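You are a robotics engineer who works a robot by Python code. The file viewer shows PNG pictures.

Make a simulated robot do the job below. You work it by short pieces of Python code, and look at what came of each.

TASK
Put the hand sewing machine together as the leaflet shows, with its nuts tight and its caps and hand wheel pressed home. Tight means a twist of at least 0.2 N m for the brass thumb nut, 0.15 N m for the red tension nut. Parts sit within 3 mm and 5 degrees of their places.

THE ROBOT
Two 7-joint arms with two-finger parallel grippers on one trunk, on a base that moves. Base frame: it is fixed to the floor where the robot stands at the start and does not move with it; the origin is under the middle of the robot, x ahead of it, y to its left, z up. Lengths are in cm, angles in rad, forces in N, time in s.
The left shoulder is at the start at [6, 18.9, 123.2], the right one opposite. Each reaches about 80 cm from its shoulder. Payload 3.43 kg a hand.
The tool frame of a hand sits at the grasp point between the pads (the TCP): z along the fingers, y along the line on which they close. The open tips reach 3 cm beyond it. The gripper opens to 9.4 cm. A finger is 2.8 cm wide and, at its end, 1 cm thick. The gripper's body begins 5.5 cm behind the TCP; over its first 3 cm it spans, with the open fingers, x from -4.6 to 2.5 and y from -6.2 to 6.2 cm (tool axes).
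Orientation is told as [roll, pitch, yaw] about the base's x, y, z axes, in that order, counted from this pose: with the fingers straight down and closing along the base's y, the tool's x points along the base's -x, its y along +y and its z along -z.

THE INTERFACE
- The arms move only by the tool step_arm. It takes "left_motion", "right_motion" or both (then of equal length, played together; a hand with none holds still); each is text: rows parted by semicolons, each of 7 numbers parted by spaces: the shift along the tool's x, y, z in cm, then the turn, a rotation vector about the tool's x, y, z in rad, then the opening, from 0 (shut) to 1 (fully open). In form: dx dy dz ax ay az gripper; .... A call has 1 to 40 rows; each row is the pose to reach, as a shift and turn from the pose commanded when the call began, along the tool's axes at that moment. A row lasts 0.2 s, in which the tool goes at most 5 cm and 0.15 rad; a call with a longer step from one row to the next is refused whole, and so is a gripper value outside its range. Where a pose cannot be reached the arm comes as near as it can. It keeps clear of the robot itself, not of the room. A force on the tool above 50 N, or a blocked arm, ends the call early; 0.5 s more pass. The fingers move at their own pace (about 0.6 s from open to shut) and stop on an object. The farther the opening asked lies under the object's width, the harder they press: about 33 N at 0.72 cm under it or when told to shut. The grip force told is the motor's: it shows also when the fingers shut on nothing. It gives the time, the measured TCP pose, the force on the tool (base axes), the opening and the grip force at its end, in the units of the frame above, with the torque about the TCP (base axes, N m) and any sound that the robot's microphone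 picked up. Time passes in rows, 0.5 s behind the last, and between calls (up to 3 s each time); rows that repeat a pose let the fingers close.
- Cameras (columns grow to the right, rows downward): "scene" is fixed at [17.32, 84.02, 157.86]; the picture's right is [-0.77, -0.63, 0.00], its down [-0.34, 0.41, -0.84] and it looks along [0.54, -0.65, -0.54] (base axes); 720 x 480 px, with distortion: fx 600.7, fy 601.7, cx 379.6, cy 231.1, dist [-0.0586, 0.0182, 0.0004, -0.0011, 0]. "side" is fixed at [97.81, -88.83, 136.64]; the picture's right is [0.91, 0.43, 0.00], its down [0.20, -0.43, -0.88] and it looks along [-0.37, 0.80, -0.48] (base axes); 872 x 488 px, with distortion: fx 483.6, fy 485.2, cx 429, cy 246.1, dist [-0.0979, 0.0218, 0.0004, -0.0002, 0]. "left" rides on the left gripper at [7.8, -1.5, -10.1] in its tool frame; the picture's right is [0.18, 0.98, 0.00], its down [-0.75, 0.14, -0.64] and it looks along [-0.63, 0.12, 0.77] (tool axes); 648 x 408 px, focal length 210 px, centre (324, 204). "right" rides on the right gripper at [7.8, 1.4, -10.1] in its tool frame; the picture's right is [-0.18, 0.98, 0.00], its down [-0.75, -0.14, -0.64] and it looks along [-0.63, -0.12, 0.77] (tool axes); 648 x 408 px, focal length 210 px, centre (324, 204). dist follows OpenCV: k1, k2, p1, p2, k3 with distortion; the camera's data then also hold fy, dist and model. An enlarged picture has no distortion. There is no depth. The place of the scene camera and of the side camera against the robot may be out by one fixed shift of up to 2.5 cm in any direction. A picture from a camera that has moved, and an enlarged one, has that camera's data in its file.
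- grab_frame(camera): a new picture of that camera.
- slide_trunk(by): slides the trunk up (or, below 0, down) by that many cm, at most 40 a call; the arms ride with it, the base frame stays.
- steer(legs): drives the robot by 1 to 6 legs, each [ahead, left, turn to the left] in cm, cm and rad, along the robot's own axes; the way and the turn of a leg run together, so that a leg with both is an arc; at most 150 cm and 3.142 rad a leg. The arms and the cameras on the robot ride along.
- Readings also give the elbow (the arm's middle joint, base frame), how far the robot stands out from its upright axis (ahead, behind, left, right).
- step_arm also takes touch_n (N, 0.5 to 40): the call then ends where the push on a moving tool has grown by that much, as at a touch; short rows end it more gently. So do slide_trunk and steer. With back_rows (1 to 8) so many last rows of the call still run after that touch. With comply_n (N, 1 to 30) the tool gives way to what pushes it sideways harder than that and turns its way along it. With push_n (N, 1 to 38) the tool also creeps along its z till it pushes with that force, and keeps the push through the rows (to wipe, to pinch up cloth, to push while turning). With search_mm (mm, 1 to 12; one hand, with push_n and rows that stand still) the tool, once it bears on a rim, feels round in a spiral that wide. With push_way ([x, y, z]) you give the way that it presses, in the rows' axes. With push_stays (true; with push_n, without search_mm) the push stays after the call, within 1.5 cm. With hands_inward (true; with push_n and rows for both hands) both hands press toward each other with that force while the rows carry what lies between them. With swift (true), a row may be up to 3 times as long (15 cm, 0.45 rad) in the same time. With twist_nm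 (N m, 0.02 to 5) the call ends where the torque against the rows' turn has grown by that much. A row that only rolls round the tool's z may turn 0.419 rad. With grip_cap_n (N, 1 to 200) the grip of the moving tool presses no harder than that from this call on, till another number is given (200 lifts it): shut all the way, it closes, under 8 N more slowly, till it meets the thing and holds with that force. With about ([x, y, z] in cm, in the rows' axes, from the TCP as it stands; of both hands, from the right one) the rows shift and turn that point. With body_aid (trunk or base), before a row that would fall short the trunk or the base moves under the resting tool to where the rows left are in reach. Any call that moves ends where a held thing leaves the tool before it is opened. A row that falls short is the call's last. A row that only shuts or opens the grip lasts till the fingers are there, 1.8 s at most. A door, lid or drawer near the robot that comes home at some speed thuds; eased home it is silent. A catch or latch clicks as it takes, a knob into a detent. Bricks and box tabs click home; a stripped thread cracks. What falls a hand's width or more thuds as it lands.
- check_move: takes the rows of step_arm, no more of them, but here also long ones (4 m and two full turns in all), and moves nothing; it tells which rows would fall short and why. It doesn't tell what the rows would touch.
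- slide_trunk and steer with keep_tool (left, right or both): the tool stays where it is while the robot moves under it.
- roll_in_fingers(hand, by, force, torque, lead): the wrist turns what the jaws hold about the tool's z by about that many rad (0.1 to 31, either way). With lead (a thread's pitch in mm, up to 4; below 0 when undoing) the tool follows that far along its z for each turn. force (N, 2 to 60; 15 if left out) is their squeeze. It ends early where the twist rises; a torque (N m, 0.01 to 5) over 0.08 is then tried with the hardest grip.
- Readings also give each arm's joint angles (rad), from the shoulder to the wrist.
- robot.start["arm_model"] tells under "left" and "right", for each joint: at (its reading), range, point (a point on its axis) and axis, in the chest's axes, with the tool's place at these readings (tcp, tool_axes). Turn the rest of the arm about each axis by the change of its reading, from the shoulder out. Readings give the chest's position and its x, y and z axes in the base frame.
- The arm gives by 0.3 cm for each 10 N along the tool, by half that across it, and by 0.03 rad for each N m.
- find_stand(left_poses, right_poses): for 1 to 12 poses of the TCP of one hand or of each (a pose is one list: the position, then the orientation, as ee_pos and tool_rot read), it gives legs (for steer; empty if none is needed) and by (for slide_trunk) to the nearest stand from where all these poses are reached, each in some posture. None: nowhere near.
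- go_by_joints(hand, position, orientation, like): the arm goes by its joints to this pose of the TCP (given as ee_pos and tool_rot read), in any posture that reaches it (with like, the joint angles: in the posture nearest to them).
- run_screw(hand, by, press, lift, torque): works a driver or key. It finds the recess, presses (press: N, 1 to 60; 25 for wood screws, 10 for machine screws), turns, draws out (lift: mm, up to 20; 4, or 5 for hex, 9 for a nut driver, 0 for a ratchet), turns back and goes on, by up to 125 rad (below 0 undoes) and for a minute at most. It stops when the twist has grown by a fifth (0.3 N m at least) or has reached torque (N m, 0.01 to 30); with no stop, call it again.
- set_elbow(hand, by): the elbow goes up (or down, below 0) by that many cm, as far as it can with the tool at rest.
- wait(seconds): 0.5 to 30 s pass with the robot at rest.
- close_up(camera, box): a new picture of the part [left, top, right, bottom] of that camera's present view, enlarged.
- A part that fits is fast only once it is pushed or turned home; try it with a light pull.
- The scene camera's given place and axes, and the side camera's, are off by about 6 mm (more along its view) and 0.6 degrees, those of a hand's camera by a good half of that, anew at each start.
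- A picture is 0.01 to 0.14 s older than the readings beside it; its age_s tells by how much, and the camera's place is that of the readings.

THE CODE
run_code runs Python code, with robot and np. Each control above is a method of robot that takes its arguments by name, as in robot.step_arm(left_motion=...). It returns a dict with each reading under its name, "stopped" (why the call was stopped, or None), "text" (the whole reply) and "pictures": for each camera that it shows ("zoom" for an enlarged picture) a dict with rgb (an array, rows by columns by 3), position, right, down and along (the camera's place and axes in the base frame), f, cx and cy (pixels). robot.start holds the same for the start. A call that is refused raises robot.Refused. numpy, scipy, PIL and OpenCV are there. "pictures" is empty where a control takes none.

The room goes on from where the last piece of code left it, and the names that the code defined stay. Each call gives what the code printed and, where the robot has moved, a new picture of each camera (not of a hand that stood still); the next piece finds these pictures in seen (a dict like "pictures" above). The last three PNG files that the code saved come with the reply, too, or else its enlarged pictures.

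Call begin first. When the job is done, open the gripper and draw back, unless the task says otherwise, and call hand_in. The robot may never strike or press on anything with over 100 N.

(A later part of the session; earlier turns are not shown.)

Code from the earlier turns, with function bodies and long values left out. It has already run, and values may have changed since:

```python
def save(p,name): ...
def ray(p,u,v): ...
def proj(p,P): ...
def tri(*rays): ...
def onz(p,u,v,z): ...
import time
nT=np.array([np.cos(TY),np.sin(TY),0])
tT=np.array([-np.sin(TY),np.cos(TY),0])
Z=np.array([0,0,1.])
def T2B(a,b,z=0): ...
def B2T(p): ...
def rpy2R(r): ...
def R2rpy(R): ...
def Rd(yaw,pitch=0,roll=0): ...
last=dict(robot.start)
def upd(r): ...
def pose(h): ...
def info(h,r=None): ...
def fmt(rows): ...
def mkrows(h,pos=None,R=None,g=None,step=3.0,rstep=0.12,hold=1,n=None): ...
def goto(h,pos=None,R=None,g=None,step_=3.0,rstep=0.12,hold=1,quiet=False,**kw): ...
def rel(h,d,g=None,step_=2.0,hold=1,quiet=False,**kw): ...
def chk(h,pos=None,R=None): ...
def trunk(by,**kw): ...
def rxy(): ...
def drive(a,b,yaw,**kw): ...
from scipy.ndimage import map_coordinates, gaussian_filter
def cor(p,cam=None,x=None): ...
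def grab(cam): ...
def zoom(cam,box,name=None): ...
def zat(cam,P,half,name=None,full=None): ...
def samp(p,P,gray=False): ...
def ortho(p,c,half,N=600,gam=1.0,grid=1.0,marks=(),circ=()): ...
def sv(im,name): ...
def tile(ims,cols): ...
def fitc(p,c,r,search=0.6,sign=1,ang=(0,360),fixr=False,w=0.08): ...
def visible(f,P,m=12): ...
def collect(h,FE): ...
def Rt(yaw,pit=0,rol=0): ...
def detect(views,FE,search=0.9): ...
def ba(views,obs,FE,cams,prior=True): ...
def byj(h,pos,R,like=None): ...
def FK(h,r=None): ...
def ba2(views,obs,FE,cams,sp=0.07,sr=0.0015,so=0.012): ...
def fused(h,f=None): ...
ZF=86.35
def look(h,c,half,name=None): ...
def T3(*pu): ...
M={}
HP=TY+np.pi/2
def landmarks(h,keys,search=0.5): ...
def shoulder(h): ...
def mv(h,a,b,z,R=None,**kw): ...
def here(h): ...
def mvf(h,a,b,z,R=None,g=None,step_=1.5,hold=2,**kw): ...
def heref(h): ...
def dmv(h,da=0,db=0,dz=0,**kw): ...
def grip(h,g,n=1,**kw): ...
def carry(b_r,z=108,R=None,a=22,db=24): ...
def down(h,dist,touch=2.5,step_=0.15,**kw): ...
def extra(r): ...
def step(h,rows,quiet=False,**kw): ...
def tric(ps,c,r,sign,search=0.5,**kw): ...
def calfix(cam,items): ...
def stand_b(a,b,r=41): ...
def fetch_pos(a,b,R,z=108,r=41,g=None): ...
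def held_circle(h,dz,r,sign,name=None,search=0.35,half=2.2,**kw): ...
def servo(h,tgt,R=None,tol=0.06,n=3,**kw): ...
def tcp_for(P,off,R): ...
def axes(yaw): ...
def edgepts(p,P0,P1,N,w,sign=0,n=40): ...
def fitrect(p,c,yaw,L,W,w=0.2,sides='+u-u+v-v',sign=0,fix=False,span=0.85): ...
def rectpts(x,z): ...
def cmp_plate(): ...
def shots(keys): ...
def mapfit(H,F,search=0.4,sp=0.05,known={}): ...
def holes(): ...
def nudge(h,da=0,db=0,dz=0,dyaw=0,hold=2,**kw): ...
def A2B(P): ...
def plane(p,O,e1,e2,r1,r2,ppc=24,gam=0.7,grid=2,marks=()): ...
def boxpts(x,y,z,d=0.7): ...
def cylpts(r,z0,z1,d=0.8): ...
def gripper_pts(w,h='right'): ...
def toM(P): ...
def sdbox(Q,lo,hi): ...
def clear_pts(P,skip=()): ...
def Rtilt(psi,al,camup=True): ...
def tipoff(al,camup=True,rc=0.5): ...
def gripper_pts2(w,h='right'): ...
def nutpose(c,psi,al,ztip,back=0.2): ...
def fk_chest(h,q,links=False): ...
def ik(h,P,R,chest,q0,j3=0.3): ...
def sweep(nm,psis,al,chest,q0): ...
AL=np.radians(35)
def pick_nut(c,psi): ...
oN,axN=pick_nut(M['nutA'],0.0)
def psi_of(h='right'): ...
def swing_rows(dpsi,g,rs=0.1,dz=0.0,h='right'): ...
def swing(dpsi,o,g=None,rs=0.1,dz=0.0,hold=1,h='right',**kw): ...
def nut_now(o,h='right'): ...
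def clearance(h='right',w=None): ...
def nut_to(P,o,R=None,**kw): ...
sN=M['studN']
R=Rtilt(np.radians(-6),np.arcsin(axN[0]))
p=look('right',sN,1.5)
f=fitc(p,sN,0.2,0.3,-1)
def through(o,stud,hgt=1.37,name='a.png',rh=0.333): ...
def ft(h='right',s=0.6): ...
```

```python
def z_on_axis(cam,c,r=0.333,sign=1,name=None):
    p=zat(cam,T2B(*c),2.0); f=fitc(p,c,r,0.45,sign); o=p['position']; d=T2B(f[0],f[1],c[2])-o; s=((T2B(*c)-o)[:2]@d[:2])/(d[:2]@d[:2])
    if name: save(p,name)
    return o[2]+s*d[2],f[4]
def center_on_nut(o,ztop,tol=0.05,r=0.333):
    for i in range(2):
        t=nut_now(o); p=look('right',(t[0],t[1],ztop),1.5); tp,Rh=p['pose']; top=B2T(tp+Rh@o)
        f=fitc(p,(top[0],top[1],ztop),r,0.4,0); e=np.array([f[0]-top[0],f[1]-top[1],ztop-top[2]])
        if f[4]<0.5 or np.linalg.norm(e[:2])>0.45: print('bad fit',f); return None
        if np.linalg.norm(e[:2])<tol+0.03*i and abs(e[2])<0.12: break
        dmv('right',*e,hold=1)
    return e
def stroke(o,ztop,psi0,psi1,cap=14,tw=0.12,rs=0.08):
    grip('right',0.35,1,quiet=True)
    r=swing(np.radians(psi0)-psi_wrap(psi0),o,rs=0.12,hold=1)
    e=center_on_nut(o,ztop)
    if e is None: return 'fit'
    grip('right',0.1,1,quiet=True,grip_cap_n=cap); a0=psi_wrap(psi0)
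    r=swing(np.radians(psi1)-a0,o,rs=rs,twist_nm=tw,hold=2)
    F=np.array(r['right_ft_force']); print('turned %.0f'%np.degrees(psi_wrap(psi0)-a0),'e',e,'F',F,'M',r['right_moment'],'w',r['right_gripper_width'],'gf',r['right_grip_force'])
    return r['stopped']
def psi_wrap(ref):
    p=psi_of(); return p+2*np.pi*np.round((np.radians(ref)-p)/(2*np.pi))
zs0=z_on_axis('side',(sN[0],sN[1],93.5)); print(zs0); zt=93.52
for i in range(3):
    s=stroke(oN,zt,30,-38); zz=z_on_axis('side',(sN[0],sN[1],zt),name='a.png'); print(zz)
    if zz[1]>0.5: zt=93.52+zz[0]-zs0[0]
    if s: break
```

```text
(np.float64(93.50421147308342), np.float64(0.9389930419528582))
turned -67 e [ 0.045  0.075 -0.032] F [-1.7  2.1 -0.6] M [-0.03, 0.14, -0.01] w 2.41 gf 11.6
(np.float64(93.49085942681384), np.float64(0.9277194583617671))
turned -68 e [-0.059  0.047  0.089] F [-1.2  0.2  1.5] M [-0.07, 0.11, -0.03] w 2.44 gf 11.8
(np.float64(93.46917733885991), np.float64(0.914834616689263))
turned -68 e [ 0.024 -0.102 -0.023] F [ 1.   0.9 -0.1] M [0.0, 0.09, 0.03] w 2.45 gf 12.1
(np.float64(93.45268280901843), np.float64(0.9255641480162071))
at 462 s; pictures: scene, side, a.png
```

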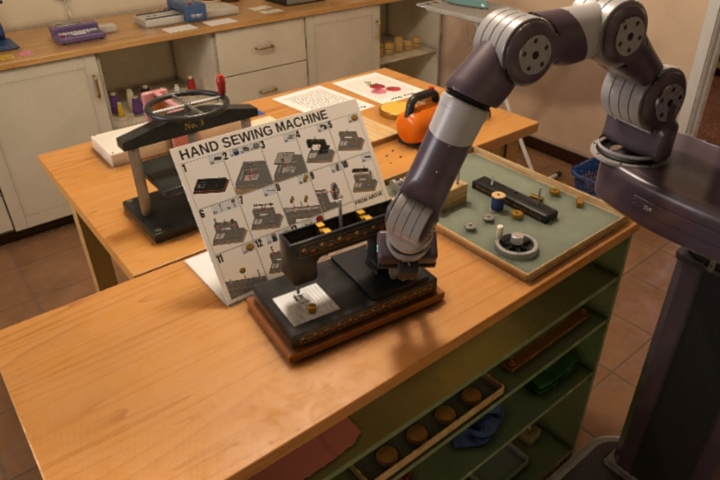

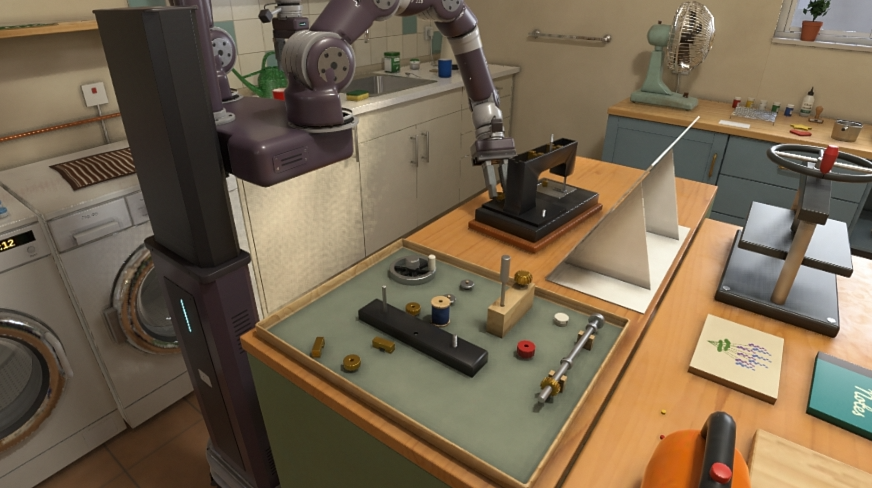

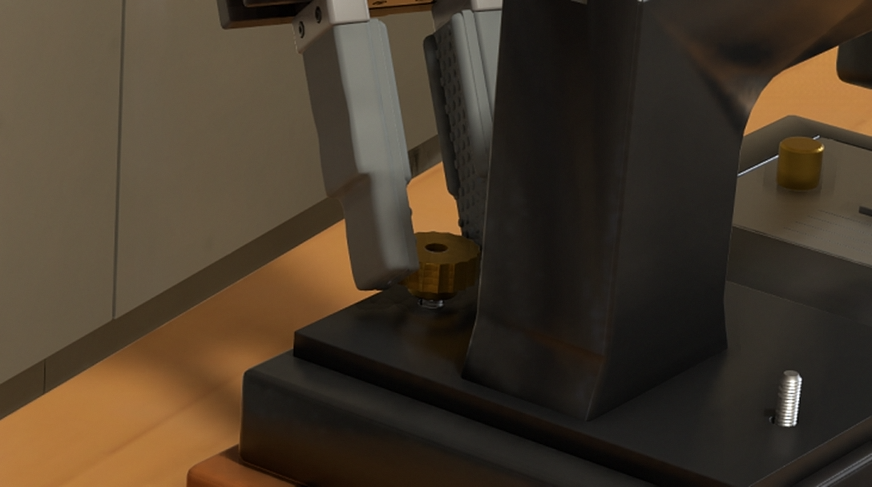

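```python
t0=time.time()
for i in range(14):
    s=stroke(oN,zt,30,-40); zz=z_on_axis('side',(sN[0],sN[1],zt),name='a.png'); print('   z %.3f %.2f'%zz)
    if zz[1]>0.5: zt=93.52+zz[0]-zs0[0]
    if s: break
print(time.time()-t0,clearance())
```

```text
turned -69 e [-0.023 -0.036 -0.065] F [-2.2  0.2  0.9] M [-0.07, 0.12, -0.04] w 2.47 gf 12.9
   z 93.432 0.92
turned -70 e [-0.117 -0.091 -0.175] F [-2.1  0.6  1.3] M [-0.02, 0.07, 0.03] w 2.51 gf 12.3
   z 93.403 0.92
turned -70 e [-0.024  0.002 -0.061] F [-3.1  0.1  0.9] M [-0.06, 0.12, -0.02] w 2.51 gf 12.6
   z 93.384 0.92
turned -70 e [-0.045 -0.004 -0.026] F [-1.1 -2.7 -0.6] M [-0.09, 0.12, -0.03] w 2.52 gf 12.3
   z 93.372 0.95
turned -71 e [-0.039 -0.024 -0.116] F [-2.  -3.6  2.3] M [-0.13, 0.09, -0.06] w 2.51 gf 12.2
   z 93.356 0.96
turned -70 e [-0.117 -0.026 -0.161] F [-2.3 -0.6  2.1] M [0.01, 0.04, -0.04] w 2.49 gf 12.8
   z 93.336 0.94
turned -70 e [ 0.019 -0.018 -0.026] F [-1.6 -2.3  2.2] M [-0.12, 0.13, 0.02] w 2.41 gf 12.9
   z 93.319 0.88
turned -70 e [-0.023  0.021 -0.009] F [-4.9 -0.9 -0.6] M [0.0, 0.12, -0.01] w 2.43 gf 12.4
   z 93.302 0.85
turned -70 e [-0.041  0.015 -0.028] F [-3.5  0.   0.2] M [0.06, 0.14, -0.03] w 2.46 gf 12.4
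   z 93.282 0.77
turned -70 e [-0.089 -0.136 -0.058] F [-1.5  2.4 -0.5] M [0.03, 0.07, -0.02] w 2.46 gf 13.0
   z 93.258 0.71
turned -70 e [0.009 0.023 0.067] F [-2.7  0.   2.2] M [-0.02, -0.04, 0.01] w 2.48 gf 13.0
   z 93.238 0.66
turned -70 e [ 0.049 -0.024  0.055] F [-3.4 -2.6  1.1] M [-0.04, -0.05, -0.04] w 2.44 gf 12.5
   z 93.218 0.65
turned -71 e [-0.072 -0.003 -0.092] F [-3.9 -3.8  3.9] M [-0.01, -0.01, -0.04] w 2.44 gf 12.5
   z 93.198 0.65
turned -71 e [ 0.008 -0.092 -0.042] F [-1.2 -2.   2.1] M [-0.09, 0.07, -0.02] w 2.46 gf 12.8
   z 93.178 0.69
266.39052534103394 ((np.float64(2.6639291227593143), 'arm'), (np.float64(0.45618916242864316), 'foot'))
at 586 s; pictures: scene, right, side, a.png
```

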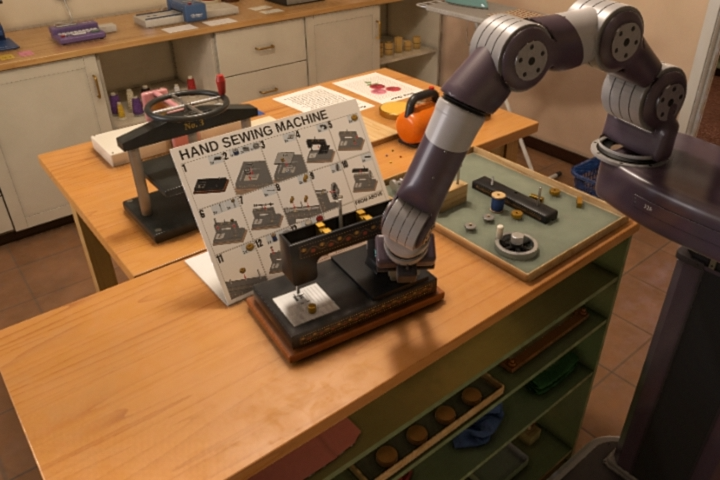

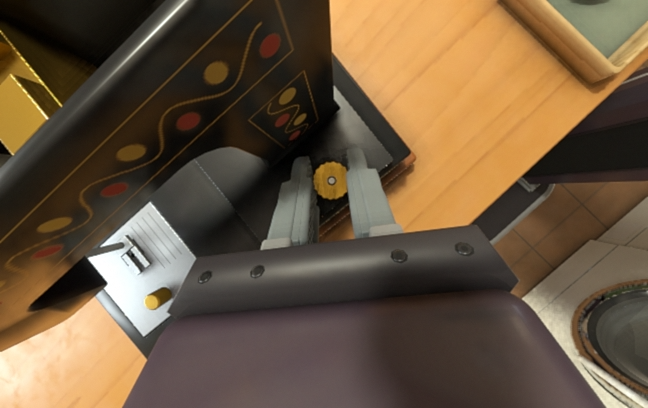

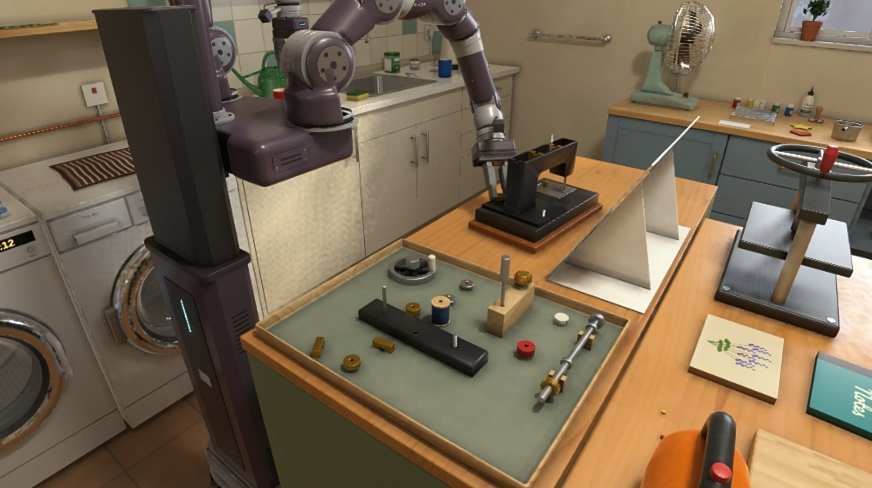

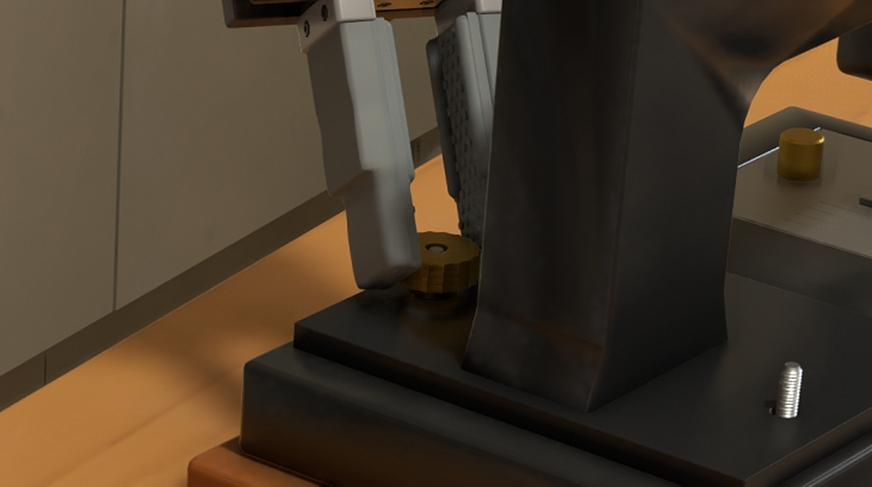

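```python
for i in range(15):
    s=stroke(oN,zt,30,-40); zz=z_on_axis('side',(sN[0],sN[1],zt),name='a.png'); print('   z %.3f %.2f'%zz)
    zt-=0.0195
    if s: break
print(zt,clearance(),ft())
```

```text
turned -71 e [0.012 0.004 0.069] F [-7.3 -1.2  0.4] M [-0.07, 0.14, -0.03] w 2.44 gf 11.9
   z 93.157 0.79
turned -70 e [ 0.061 -0.039  0.057] F [-2.9 -2.4  1. ] M [-0.08, 0.14, 0.0] w 2.45 gf 12.9
   z 93.141 0.83
turned -71 e [-0.04   0.008 -0.065] F [-2.8 -3.6  1.9] M [-0.07, 0.02, 0.07] w 2.47 gf 12.5
   z 93.130 0.82
turned -70 e [ 0.047  0.019 -0.071] F [-2.1 -4.   1.5] M [-0.05, -0.02, 0.04] w 2.53 gf 14.6
   z 93.130 0.80
turned -72 e [ 0.009 -0.029 -0.057] F [-2.8 -0.7  5. ] M [-0.02, 0.02, 0.1] w 2.5 gf 13.2
   z 93.129 0.77
  stop: stopped in row 10 (right hand): the torque grew by the amount asked; the commanded pose is
  >> stopped in row 10 (right hand): the torque grew by the amount asked; the commanded pose is now the measured one
turned -34 e [-0.053  0.027 -0.046] F [0.1 0.  1.7] M [0.19, -0.06, 0.09] w 2.45 gf 13.0
   z 93.160 0.11
93.07641758466565 ((np.float64(5.17491754885818), 'pillar'), (np.float64(0.34242483726761463), 'foot')) (array([-0.999, -0.61 ,  0.5  ]), array([ 0.135, -0.014,  0.01 ]))
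at 644 s; pictures: scene, right, side, a.png
```

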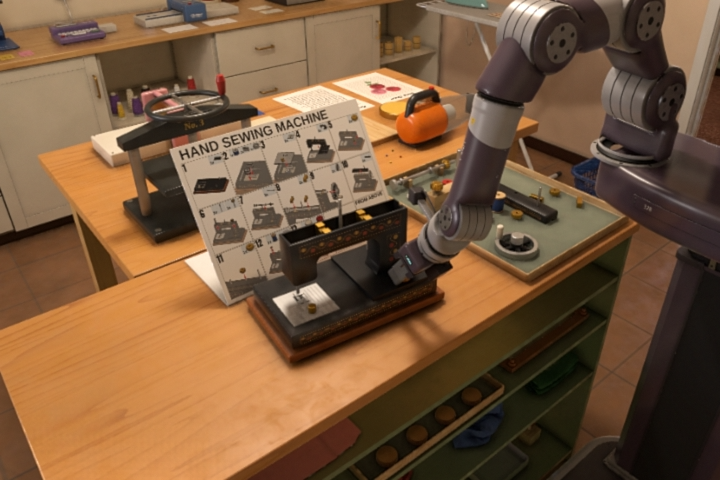

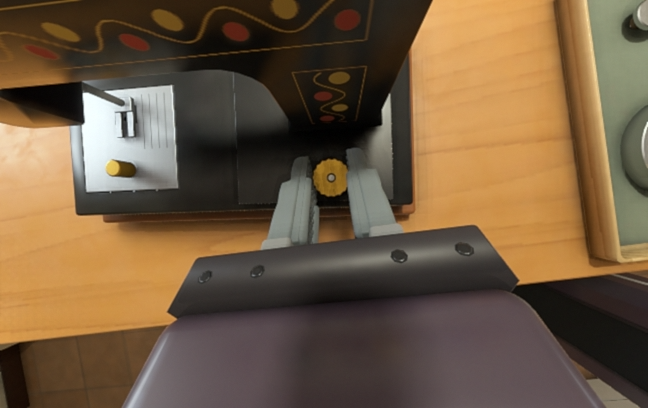

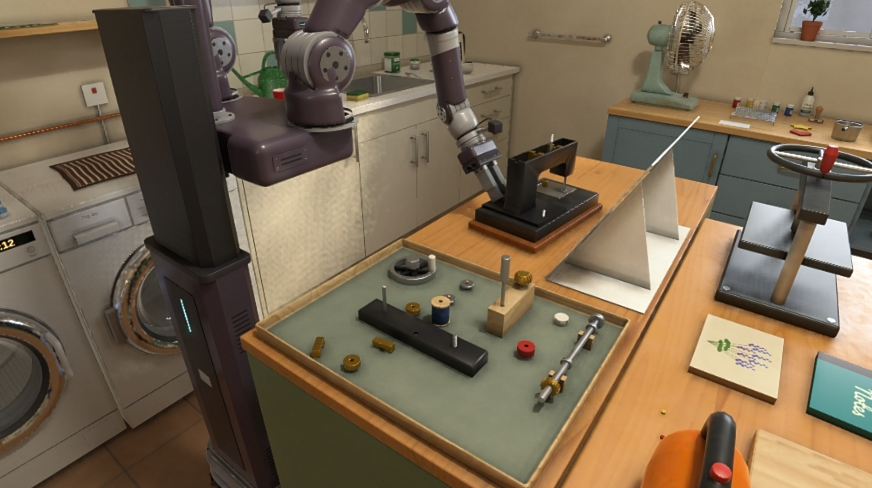

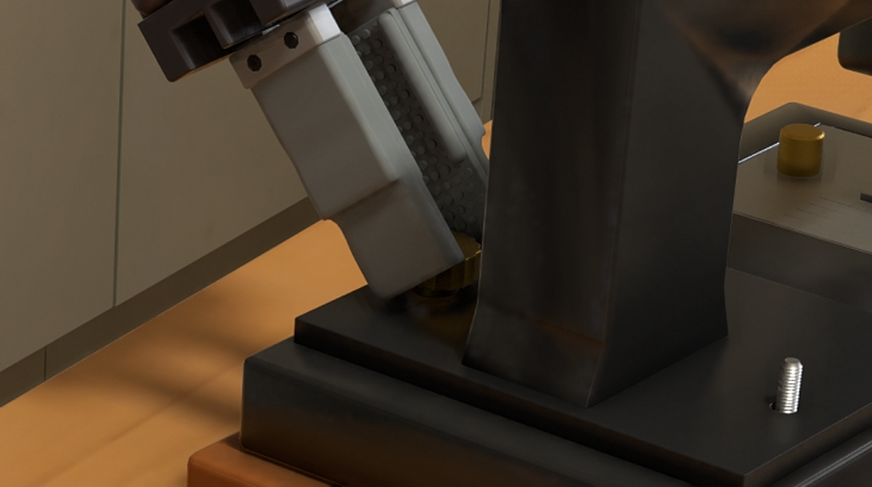

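```python
def nut_phase(o,ztop,r0=1.17,r1=1.29,N=None):
    t=nut_now(o); p=look('right',(t[0],t[1],ztop),1.6); f=fitc(p,(t[0],t[1],ztop),0.333,0.4,0); ps=psi_of()
    th=np.radians(np.r_[-50:50:0.5,130:230:0.5])+ps; U=np.cos(th)[:,None]*nT+np.sin(th)[:,None]*tT
    I=samp(p,T2B(f[0],f[1],ztop)+U[:,None,:]*np.linspace(r0,r1,7)[None,:,None],True).mean(1)
    I=np.r_[I[:200]-gaussian_filter(I[:200],20),I[200:]-gaussian_filter(I[200:],20)]
    am={n:(I*np.exp(-1j*n*th)).mean() for n in range(14,27)}; n=N or max(am,key=lambda k:abs(am[k]))
    return n,round(float(np.degrees(-np.angle(am[n])/n)),1),round(abs(am[n]),1),np.round(f[:2]-t[:2],2)
def torque_axis(o,n=3,h='right'):
    T=[]
    for i in range(n):
        r=upd(robot.wait(seconds=0.5)); F=np.array(r[h+'_mean force']); Mo=np.array(r[h+'_moment']); rr=pose(h)[1]@o/100
        T.append(Mo[2]-np.cross(rr,F)[2])
    return np.mean(T),F
zt=93.14
grip('right',0.35,1,quiet=True); swing(np.radians(20)-psi_wrap(20),oN,rs=0.12); print(center_on_nut(oN,zt)); print('open',torque_axis(oN,4),nut_phase(oN,zt))
grip('right',0.0,1,quiet=True,grip_cap_n=200); print('shut',torque_axis(oN),last['right_grip_force'],nut_phase(oN,zt))
for i in range(8):
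    r=swing(-0.04,oN,rs=0.01,twist_nm=0.3,hold=1); T,F=torque_axis(oN,2); print(round(np.degrees(psi_of()),1),'T %.3f'%T,F,nut_phase(oN,zt))
    if T>0.29 or r['stopped']: break
sv(np.zeros((8,8,3),np.uint8),'a.png')
```

```text
[ 0.006  0.022 -0.073]
open (np.float64(0.011311342863651274), array([-0.31, -0.17,  0.54])) (18, -0.2, np.float64(7.6), array([-0.01,  0.02]))
shut (np.float64(0.004297977298303365), array([-1.84,  1.91,  0.92])) 32.4 (18, -0.1, np.float64(8.1), array([-0.04,  0.01]))
18.1 T 0.101 [-2.22  0.54  0.63] (18, -1.3, np.float64(7.8), array([-0.  , -0.03]))
15.1 T 0.080 [-1.59  0.27  3.67] (18, -2.4, np.float64(7.7), array([-0.05, -0.03]))
13.2 T 0.053 [-0.25 -2.07  3.38] (18, -3.3, np.float64(7.2), array([-0.03, -0.04]))
10.7 T 0.107 [ 0.05 -2.43  1.36] (18, -3.9, np.float64(6.6), array([-0.04,  0.01]))
8.7 T 0.076 [ 0.05 -2.88  1.36] (18, -4.4, np.float64(7.2), array([-0.07, -0.05]))
6.6 T 0.068 [ 2.42 -0.36  2.2 ] (18, -4.6, np.float64(7.3), array([-0.06, -0.04]))
4.0 T 0.017 [ 0.15 -1.65  0.92] (18, -4.6, np.float64(7.9), array([-0.08, -0.02]))
1.8 T 0.013 [-0.11 -2.89  1.06] (18, -4.6, np.float64(7.2), array([-0.04, -0.02]))
at 668 s; pictures: scene, right, side, a.png
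```

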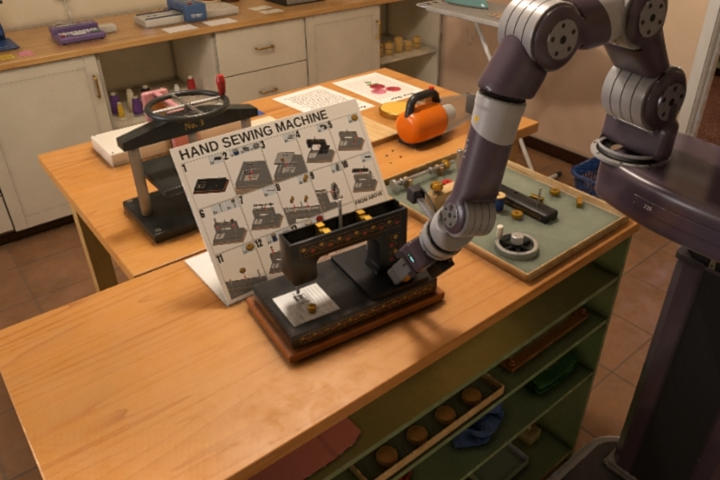

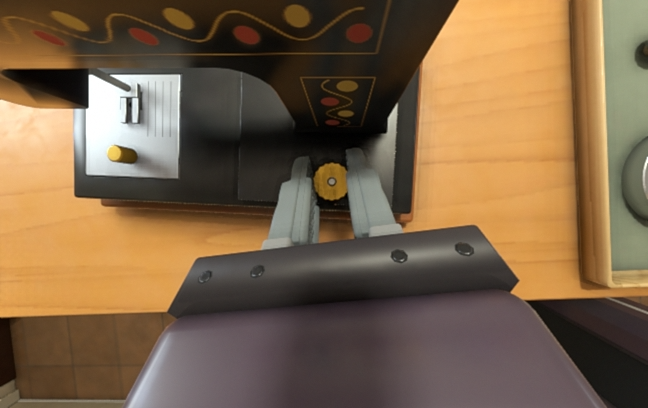

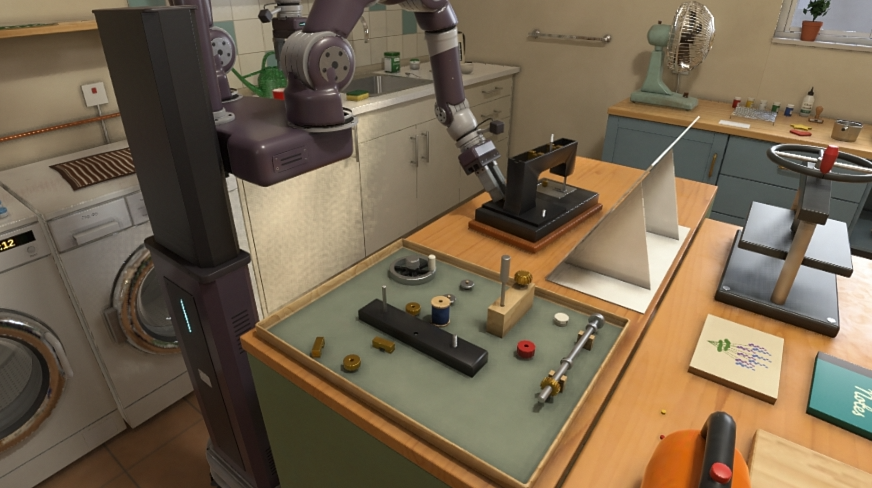

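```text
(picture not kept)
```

```python
def regrip(o,zt,psi,cap=200):
    grip('right',0.35,1,quiet=True); swing(np.radians(psi)-psi_wrap(psi),o,rs=0.12); e=center_on_nut(o,zt); grip('right',0.0,1,quiet=True,grip_cap_n=cap); return e
regrip(oN,zt,28); print(nut_phase(oN,zt,N=18),last['right_grip_force'],last['right_gripper_width'])
r=swing(np.radians(-60),oN,rs=0.06,twist_nm=0.25,hold=0); print(round(np.degrees(psi_of()),1),r['right_moment'],r['right_ft_force'],nut_phase(oN,zt,N=18)); print(r['text'][:200])
p=look('right',nut_now(oN),2.5,'a.png')
```

```text
(18, -4.6, np.float64(7.0), array([-0.01, -0.  ])) 32.7 2.43
  stop: stopped in row 7 (right hand): the torque grew by the amount asked; the commanded pose is 
  >> stopped in row 7 (right hand): the torque grew by the amount asked; the commanded pose is now the measured one
7.4 [0.14, -0.1, -0.07] [-1.2, -1.4, 2.1] (18, -6.5, np.float64(7.2), array([-0.06, -0.01]))
time_s: 674.5
left_ee_pos: [9.37, 15.47, 119.99]
left_tool_rot: [-0.001, -0.003, 1.363]
left_ft_force: [0.8, -0.2, -0.5]
left_moment: [0.04, 0.03, 0.0]
left_gripper_width: 9.42
left_grip_force: 0.0
le
at 675 s; pictures: scene, right, side, a.png
```

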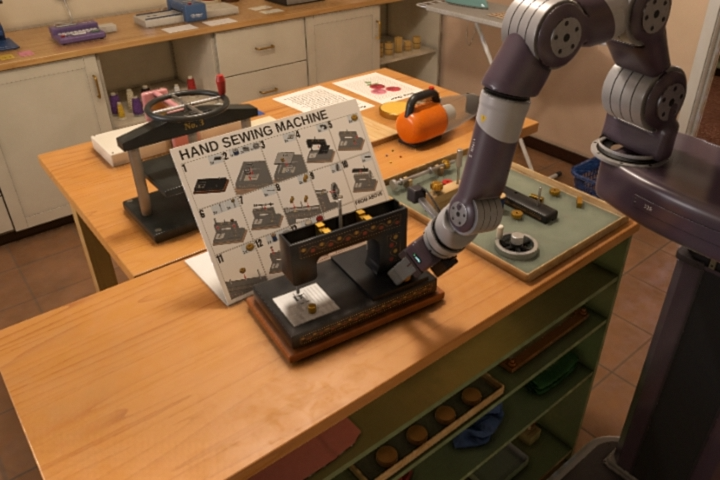

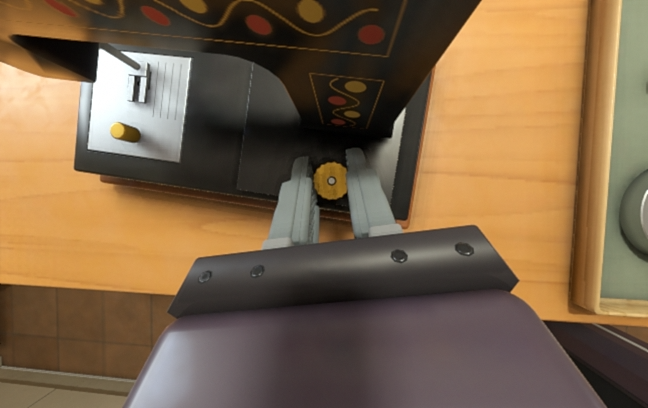

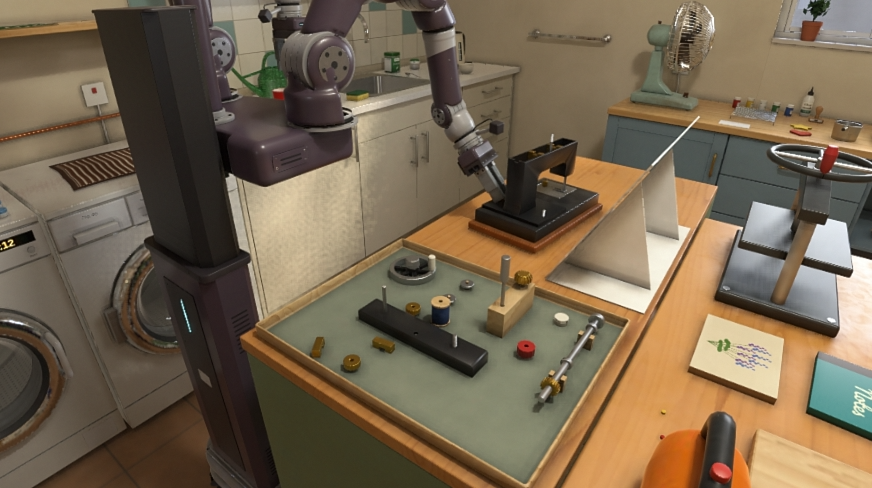

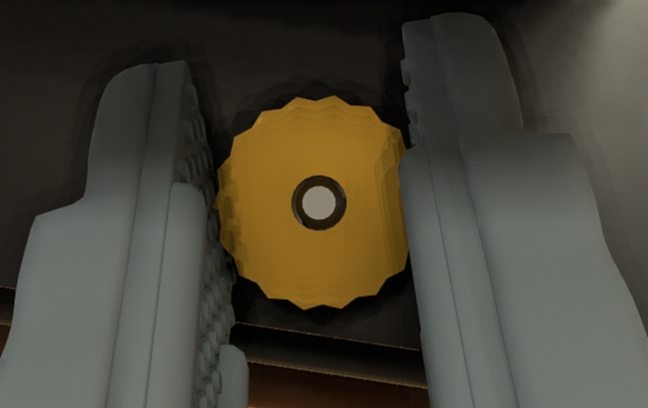

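```python
for tw,rs in ((0.32,0.06),(0.32,0.1)):
    regrip(oN,zt,28); print('before',nut_phase(oN,zt,N=18),last['right_grip_force'],last['right_gripper_width'])
    r=swing(np.radians(-60),oN,rs=rs,twist_nm=tw,hold=0); print('after',round(np.degrees(psi_of()),1),r['right_moment'],r['right_ft_force'],r['right_gripper_width'],nut_phase(oN,zt,N=18))
sv(np.zeros((8,8,3),np.uint8),'a.png')
```

```text
before (18, -6.6, np.float64(6.6), array([ 0., -0.])) 32.8 2.5
  stop: stopped in row 15 (right hand): the torque grew by the amount asked; the commanded pose is
  >> stopped in row 15 (right hand): the torque grew by the amount asked; the commanded pose is now the measured one
after -19.8 [-0.04, -0.1, -0.1] [1.8, -1.5, 1.7] 2.39 (18, 3.6, np.float64(7.6), array([-0.01,  0.01]))
before (18, 4.1, np.float64(7.4), array([-0.04, -0.05])) 33.4 2.46
  stop: stopped in row 5 (right hand): the torque grew by the amount asked; the commanded pose is 
  >> stopped in row 5 (right hand): the torque grew by the amount asked; the commanded pose is now the measured one
after 5.2 [0.07, -0.07, -0.16] [0.8, -1.6, 1.1] 2.42 (18, -7.1, np.float64(6.8), array([0.06, 0.04]))
at 688 s; pictures: scene, side, a.png
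```

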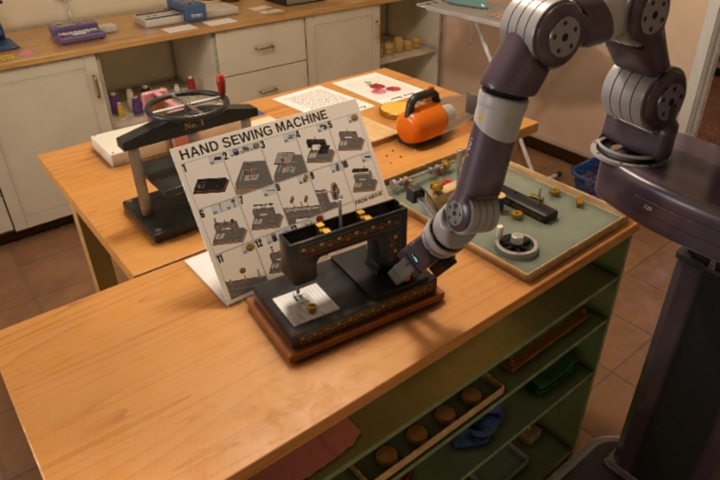

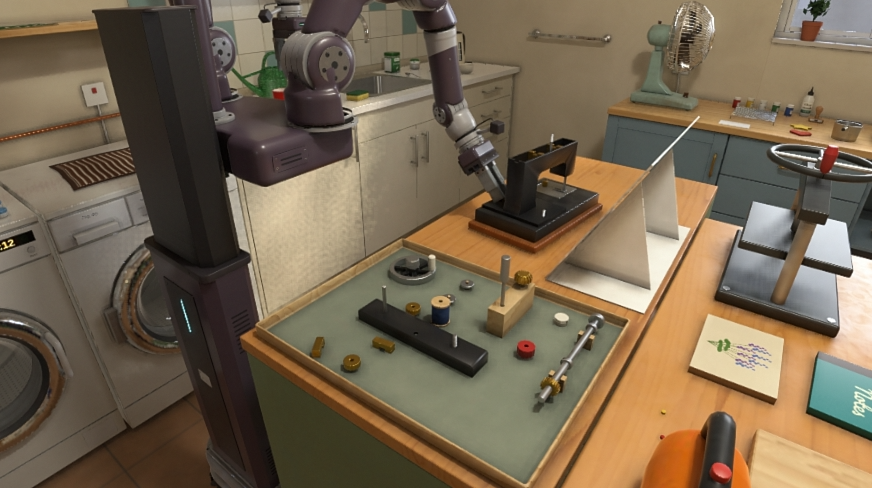

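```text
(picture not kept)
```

```python
regrip(oN,zt,28); print('before',nut_phase(oN,zt,N=18),last['right_grip_force'],last['right_gripper_width'])
r=swing(np.radians(-60),oN,rs=0.06,twist_nm=0.25,hold=0); print('after',round(np.degrees(psi_of()),1),r['right_moment'],r['right_ft_force'],r['right_gripper_width'],nut_phase(oN,zt,N=18))
grip('right',0.36,1,quiet=True); print('open',nut_phase(oN,zt,N=18))
swing(np.radians(-7)-psi_wrap(-7),oN,rs=0.1)
dmv('right',da=-1.5,dz=2.5,step_=1); dmv('right',da=-5,dz=4,step_=2,hold=2)
a=zat('side',T2B(*sN),3,'a.png'); b=zat('scene',T2B(*sN),3,'b.png'); print(z_on_axis('side',(sN[0],sN[1],93.13)))
```

```text
before (18, -6.9, np.float64(6.8), array([-0.01, -0.03])) 33.1 2.49
  stop: stopped in row 9 (right hand): the torque grew by the amount asked; the commanded pose is 
  >> stopped in row 9 (right hand): the torque grew by the amount asked; the commanded pose is now the measured one
after 4.0 [0.09, -0.08, -0.11] [-1.7, -1.2, 2.2] 2.38 (18, -9.8, np.float64(7.3), array([-0.05, -0.05]))
open (18, -9.6, np.float64(7.5), array([-0.04, -0.09]))
(np.float64(93.12020842622354), np.float64(0.7858855749277569))
at 698 s; pictures: scene, right, side, a.png, b.png
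```

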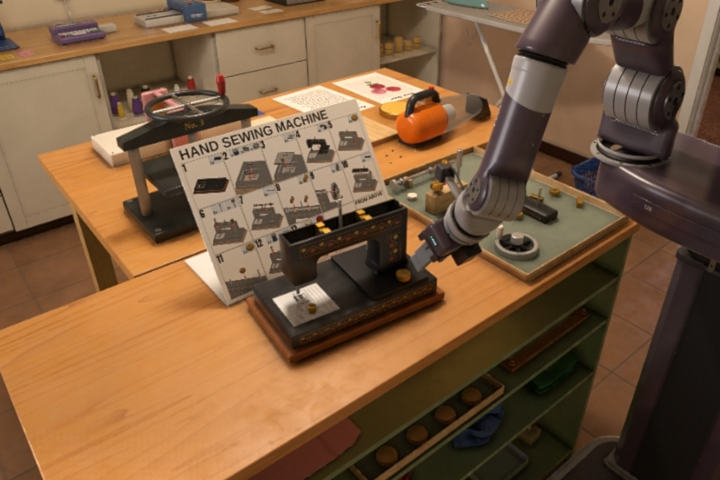

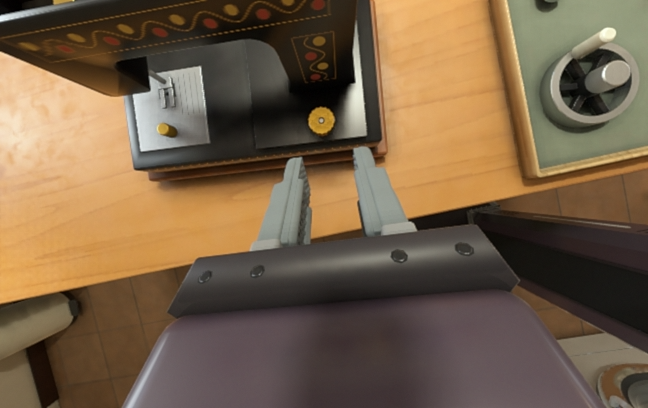

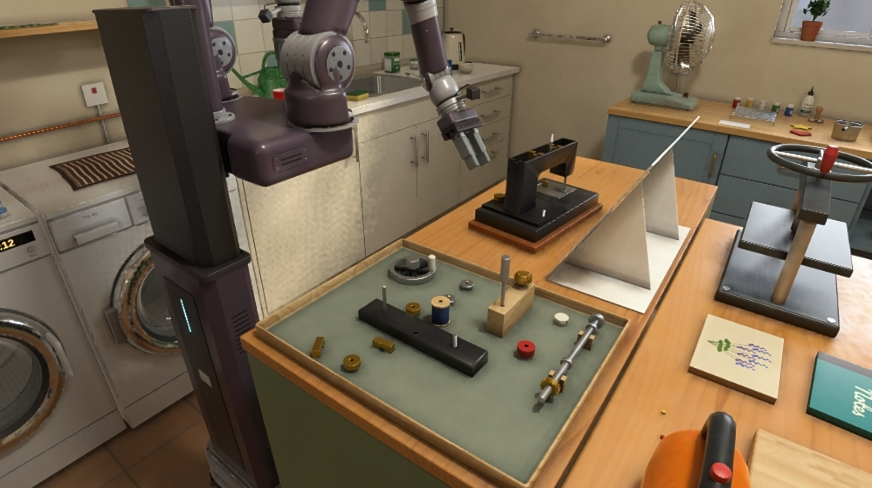

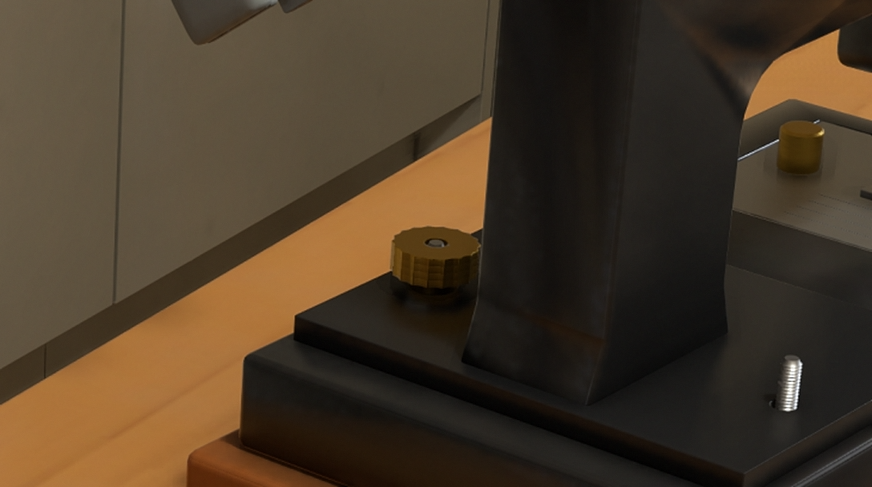

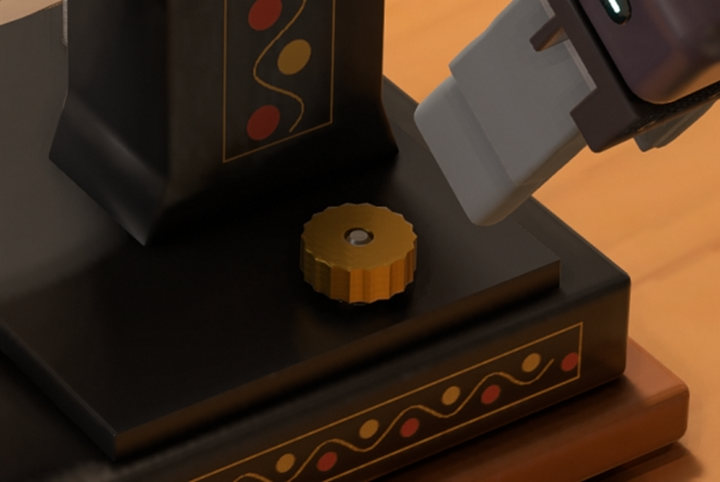

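```python
R=Rtilt(np.radians(-7),np.arcsin(axN[0]))
sNr=np.array([13.18,25.03,93.14])
goto('right',T2B(sNr[0]-1,sNr[1],95.2)-R@oN,R,step_=1.5,hold=1,quiet=True,touch_n=4)
nut_to(sNr,oN,R,touch_n=3)
regrip(oN,zt,28); print('before',nut_phase(oN,zt,N=18),last['right_grip_force'],last['right_gripper_width'])
for i in range(8):
    r=swing(np.radians(-7),oN,rs=0.065,twist_nm=0.3,hold=1); print(round(np.degrees(psi_of()),1),'M',r['right_moment'],'w',r['right_gripper_width'],nut_phase(oN,zt,N=18)[1])
p=look('right',nut_now(oN),1.5,'a.png')
```

```text
servo [12.206 25.138 95.157] err [ 0.041 -0.084  0.014]
before (18, -9.8, np.float64(6.6), array([-0.06, -0.03])) 33.1 2.49
20.9 M [-0.19, -0.01, 0.1] w 2.49 -9.9
13.8 M [-0.11, -0.04, 0.01] w 2.45 9.9
6.3 M [-0.18, 0.07, 0.17] w 2.39 9.4
-0.3 M [-0.18, 0.08, 0.29] w 2.39 6.4
-6.8 M [-0.17, -0.02, 0.37] w 2.41 0.7
-14.2 M [-0.23, 0.1, 0.35] w 2.4 -5.5
-21.8 M [-0.21, 0.07, 0.2] w 2.47 -6.5
-28.1 M [-0.22, 0.1, 0.18] w 2.47 -7.2
at 714 s; pictures: scene, right, side, a.png
```

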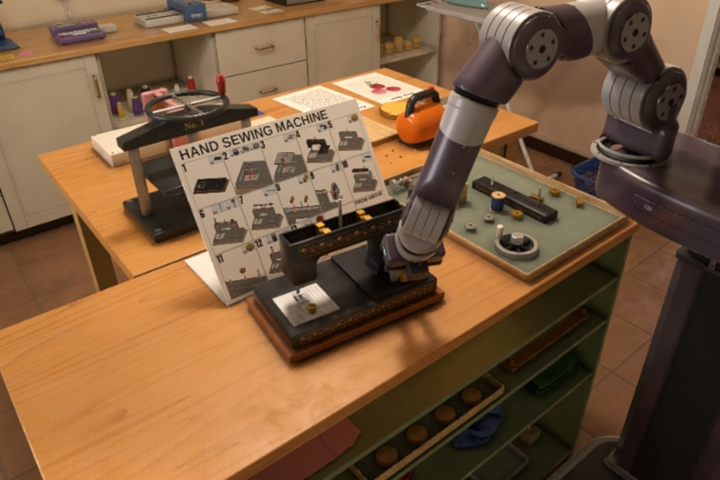

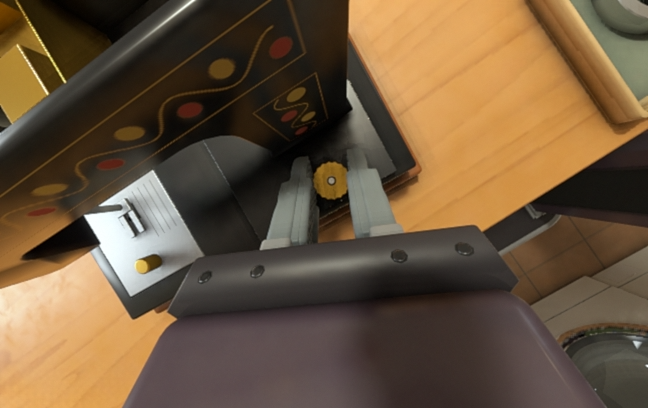

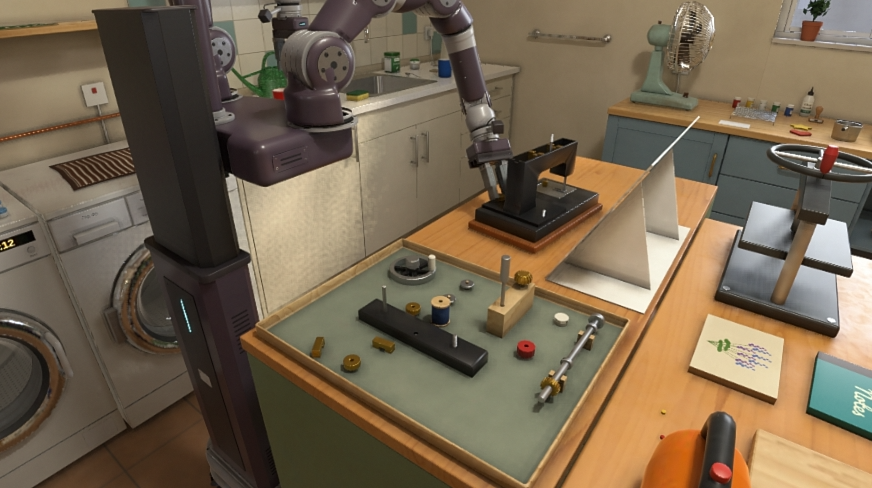

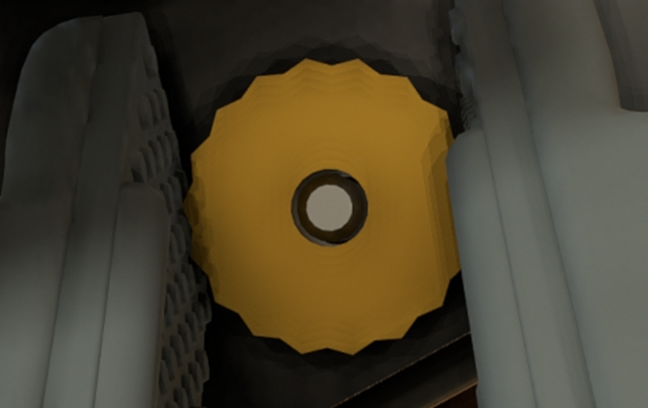

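```python
grip('right',0.36,1,quiet=True); print('open',nut_phase(oN,zt,N=18))
swing(np.radians(-7)-psi_wrap(-7),oN,rs=0.1)
dmv('right',da=-1.5,dz=2.5,step_=1); dmv('right',da=-5,dz=6,step_=2,hold=0)
mv('right',4,24,108,Rt(np.pi-0.1),rstep=0.08,hold=0); print(last['right_joint angles'])
drive(-26,-38,HP)
mv('right',16,-2,110,Rt(1.5),hold=0)
mv('right',26,-25,108,Rt(0),hold=1); print(last['right_joint angles'])
trunk(10); drive(-24,-38,HP)
c=M['nutB']; tcp,R=nutpose(c,np.pi,AL,97)
goto('right',tcp,R,rstep=0.06,step_=2.5,hold=3,quiet=True); print(last['right_joint angles']); info('right')
p=look('right',c,5); print(fitc(p,c,0.333,0.4,1)); sv(ortho(p,(c[0],c[1],87.7),5,500,0.7),'a.png')
```

```text
open (18, -7.3, np.float64(7.7), array([-0.04, -0.14]))
[0.319, 0.293, 0.405, 1.906, -0.007, 0.536, -1.796]
robot at [-25.988 -38.252] 1.36 None
[1.328, 0.267, 0.429, 1.909, 0.007, 0.531, 0.22]
chest [17.73, -42.82, 134.81] None
robot at [-24.011 -37.986] 1.371 None
[1.567, 0.972, 0.459, 1.497, 0.003, 0.82, 0.002]
right pos [65.6, -45.66, 99.96] rpy [0.0, 0.607, -0.201] F [-0.1, 0.1, -0.4] M [0.0, 0.06, 0.0] w 3.41 gf 0.1 stop: None
[ 20.505 -31.748   0.33    0.004   0.998]
at 737 s; pictures: scene, right, left, side, a.png
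```

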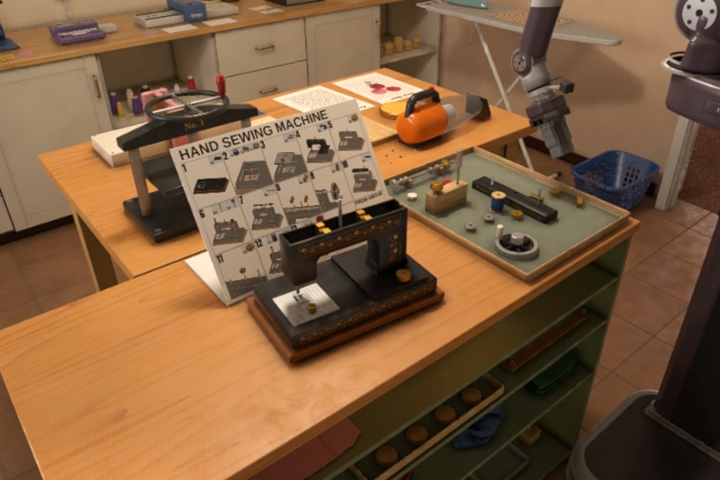

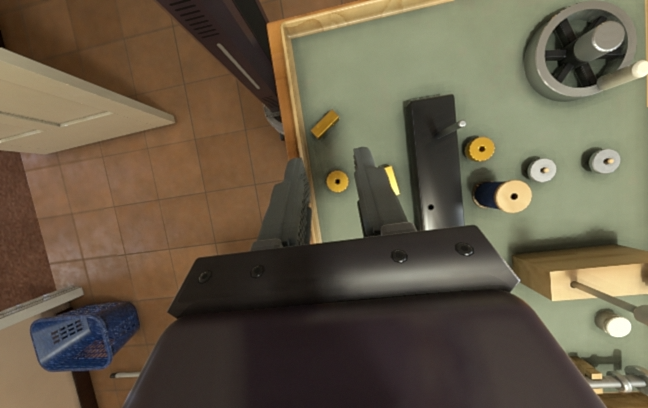

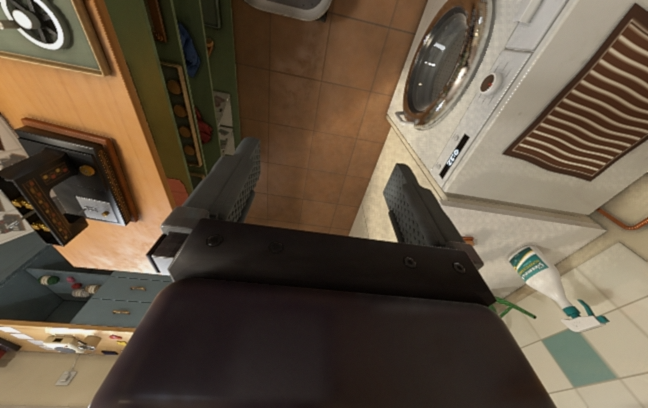

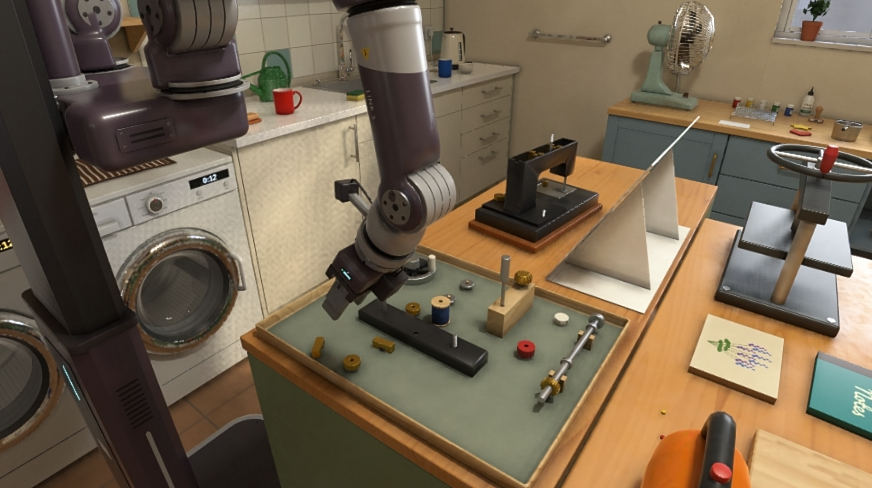

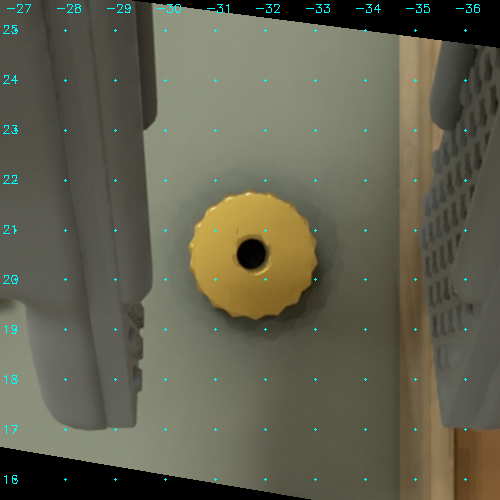

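```python
def pick_nut(c,psi,g=0.35):
    tcp,R=nutpose(c,psi,AL,ZF+0.28); tcp=tcp-R[:,1]*0.05
    goto('right',tcp+Z*3,R,g=g,hold=1,quiet=True)
    servo('right',B2T(tcp+Z*2),R,touch_n=4); servo('right',B2T(tcp),R,touch_n=4)
    grip('right',0.0,grip_cap_n=200); pf,Rh,_=fused('right'); dz=pf[2]-87.72
    dmv('right',dz=1.5,step_=0.5); dmv('right',dz=4,hold=3); info('right')
    t=here('right'); p=look('right',(c[0],c[1],t[2]-dz),2.2); tp,Rh=p['pose']; f=fitc(p,(c[0],c[1],tp[2]-dz),0.333,0.5,1); print(f)
    o=Rh.T@(T2B(f[0],f[1],tp[2]-dz)-tp); ax=Rh.T@Z; print('nut top in tool',o,'axis',ax)
    sv(ortho(p,(f[0],f[1],tp[2]-dz),2.2,400,0.8,0.5,circ=[f[:3],(f[0],f[1],1.25)]),'a.png')
    return o,ax
oN,axN=pick_nut(np.array([20.55,-31.68,87.72]),np.pi)
```

```text
servo [ 21.451 -31.767  91.787] err [ 0.004 -0.037  0.093]
servo [ 21.482 -31.724  89.687] err [ 0.035  0.006 -0.007]
right pos [65.53, -45.61, 89.63] rpy [0.001, 0.613, -0.192] F [0.0, -1.1, 1.5] M [-0.03, 0.0, 0.02] w 2.49 gf 32.9 stop: None
right pos [65.56, -45.65, 95.1] rpy [0.001, 0.612, -0.192] F [-0.3, 0.3, -1.0] M [-0.02, 0.05, -0.03] w 2.49 gf 32.5 stop: None
[ 20.548 -31.648   0.292   0.008   0.422]
nut top in tool [-0.368  0.091  2.088] axis [ 0.575  0.001 -0.819]
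at 744 s; pictures: scene, right, side, a.png
```

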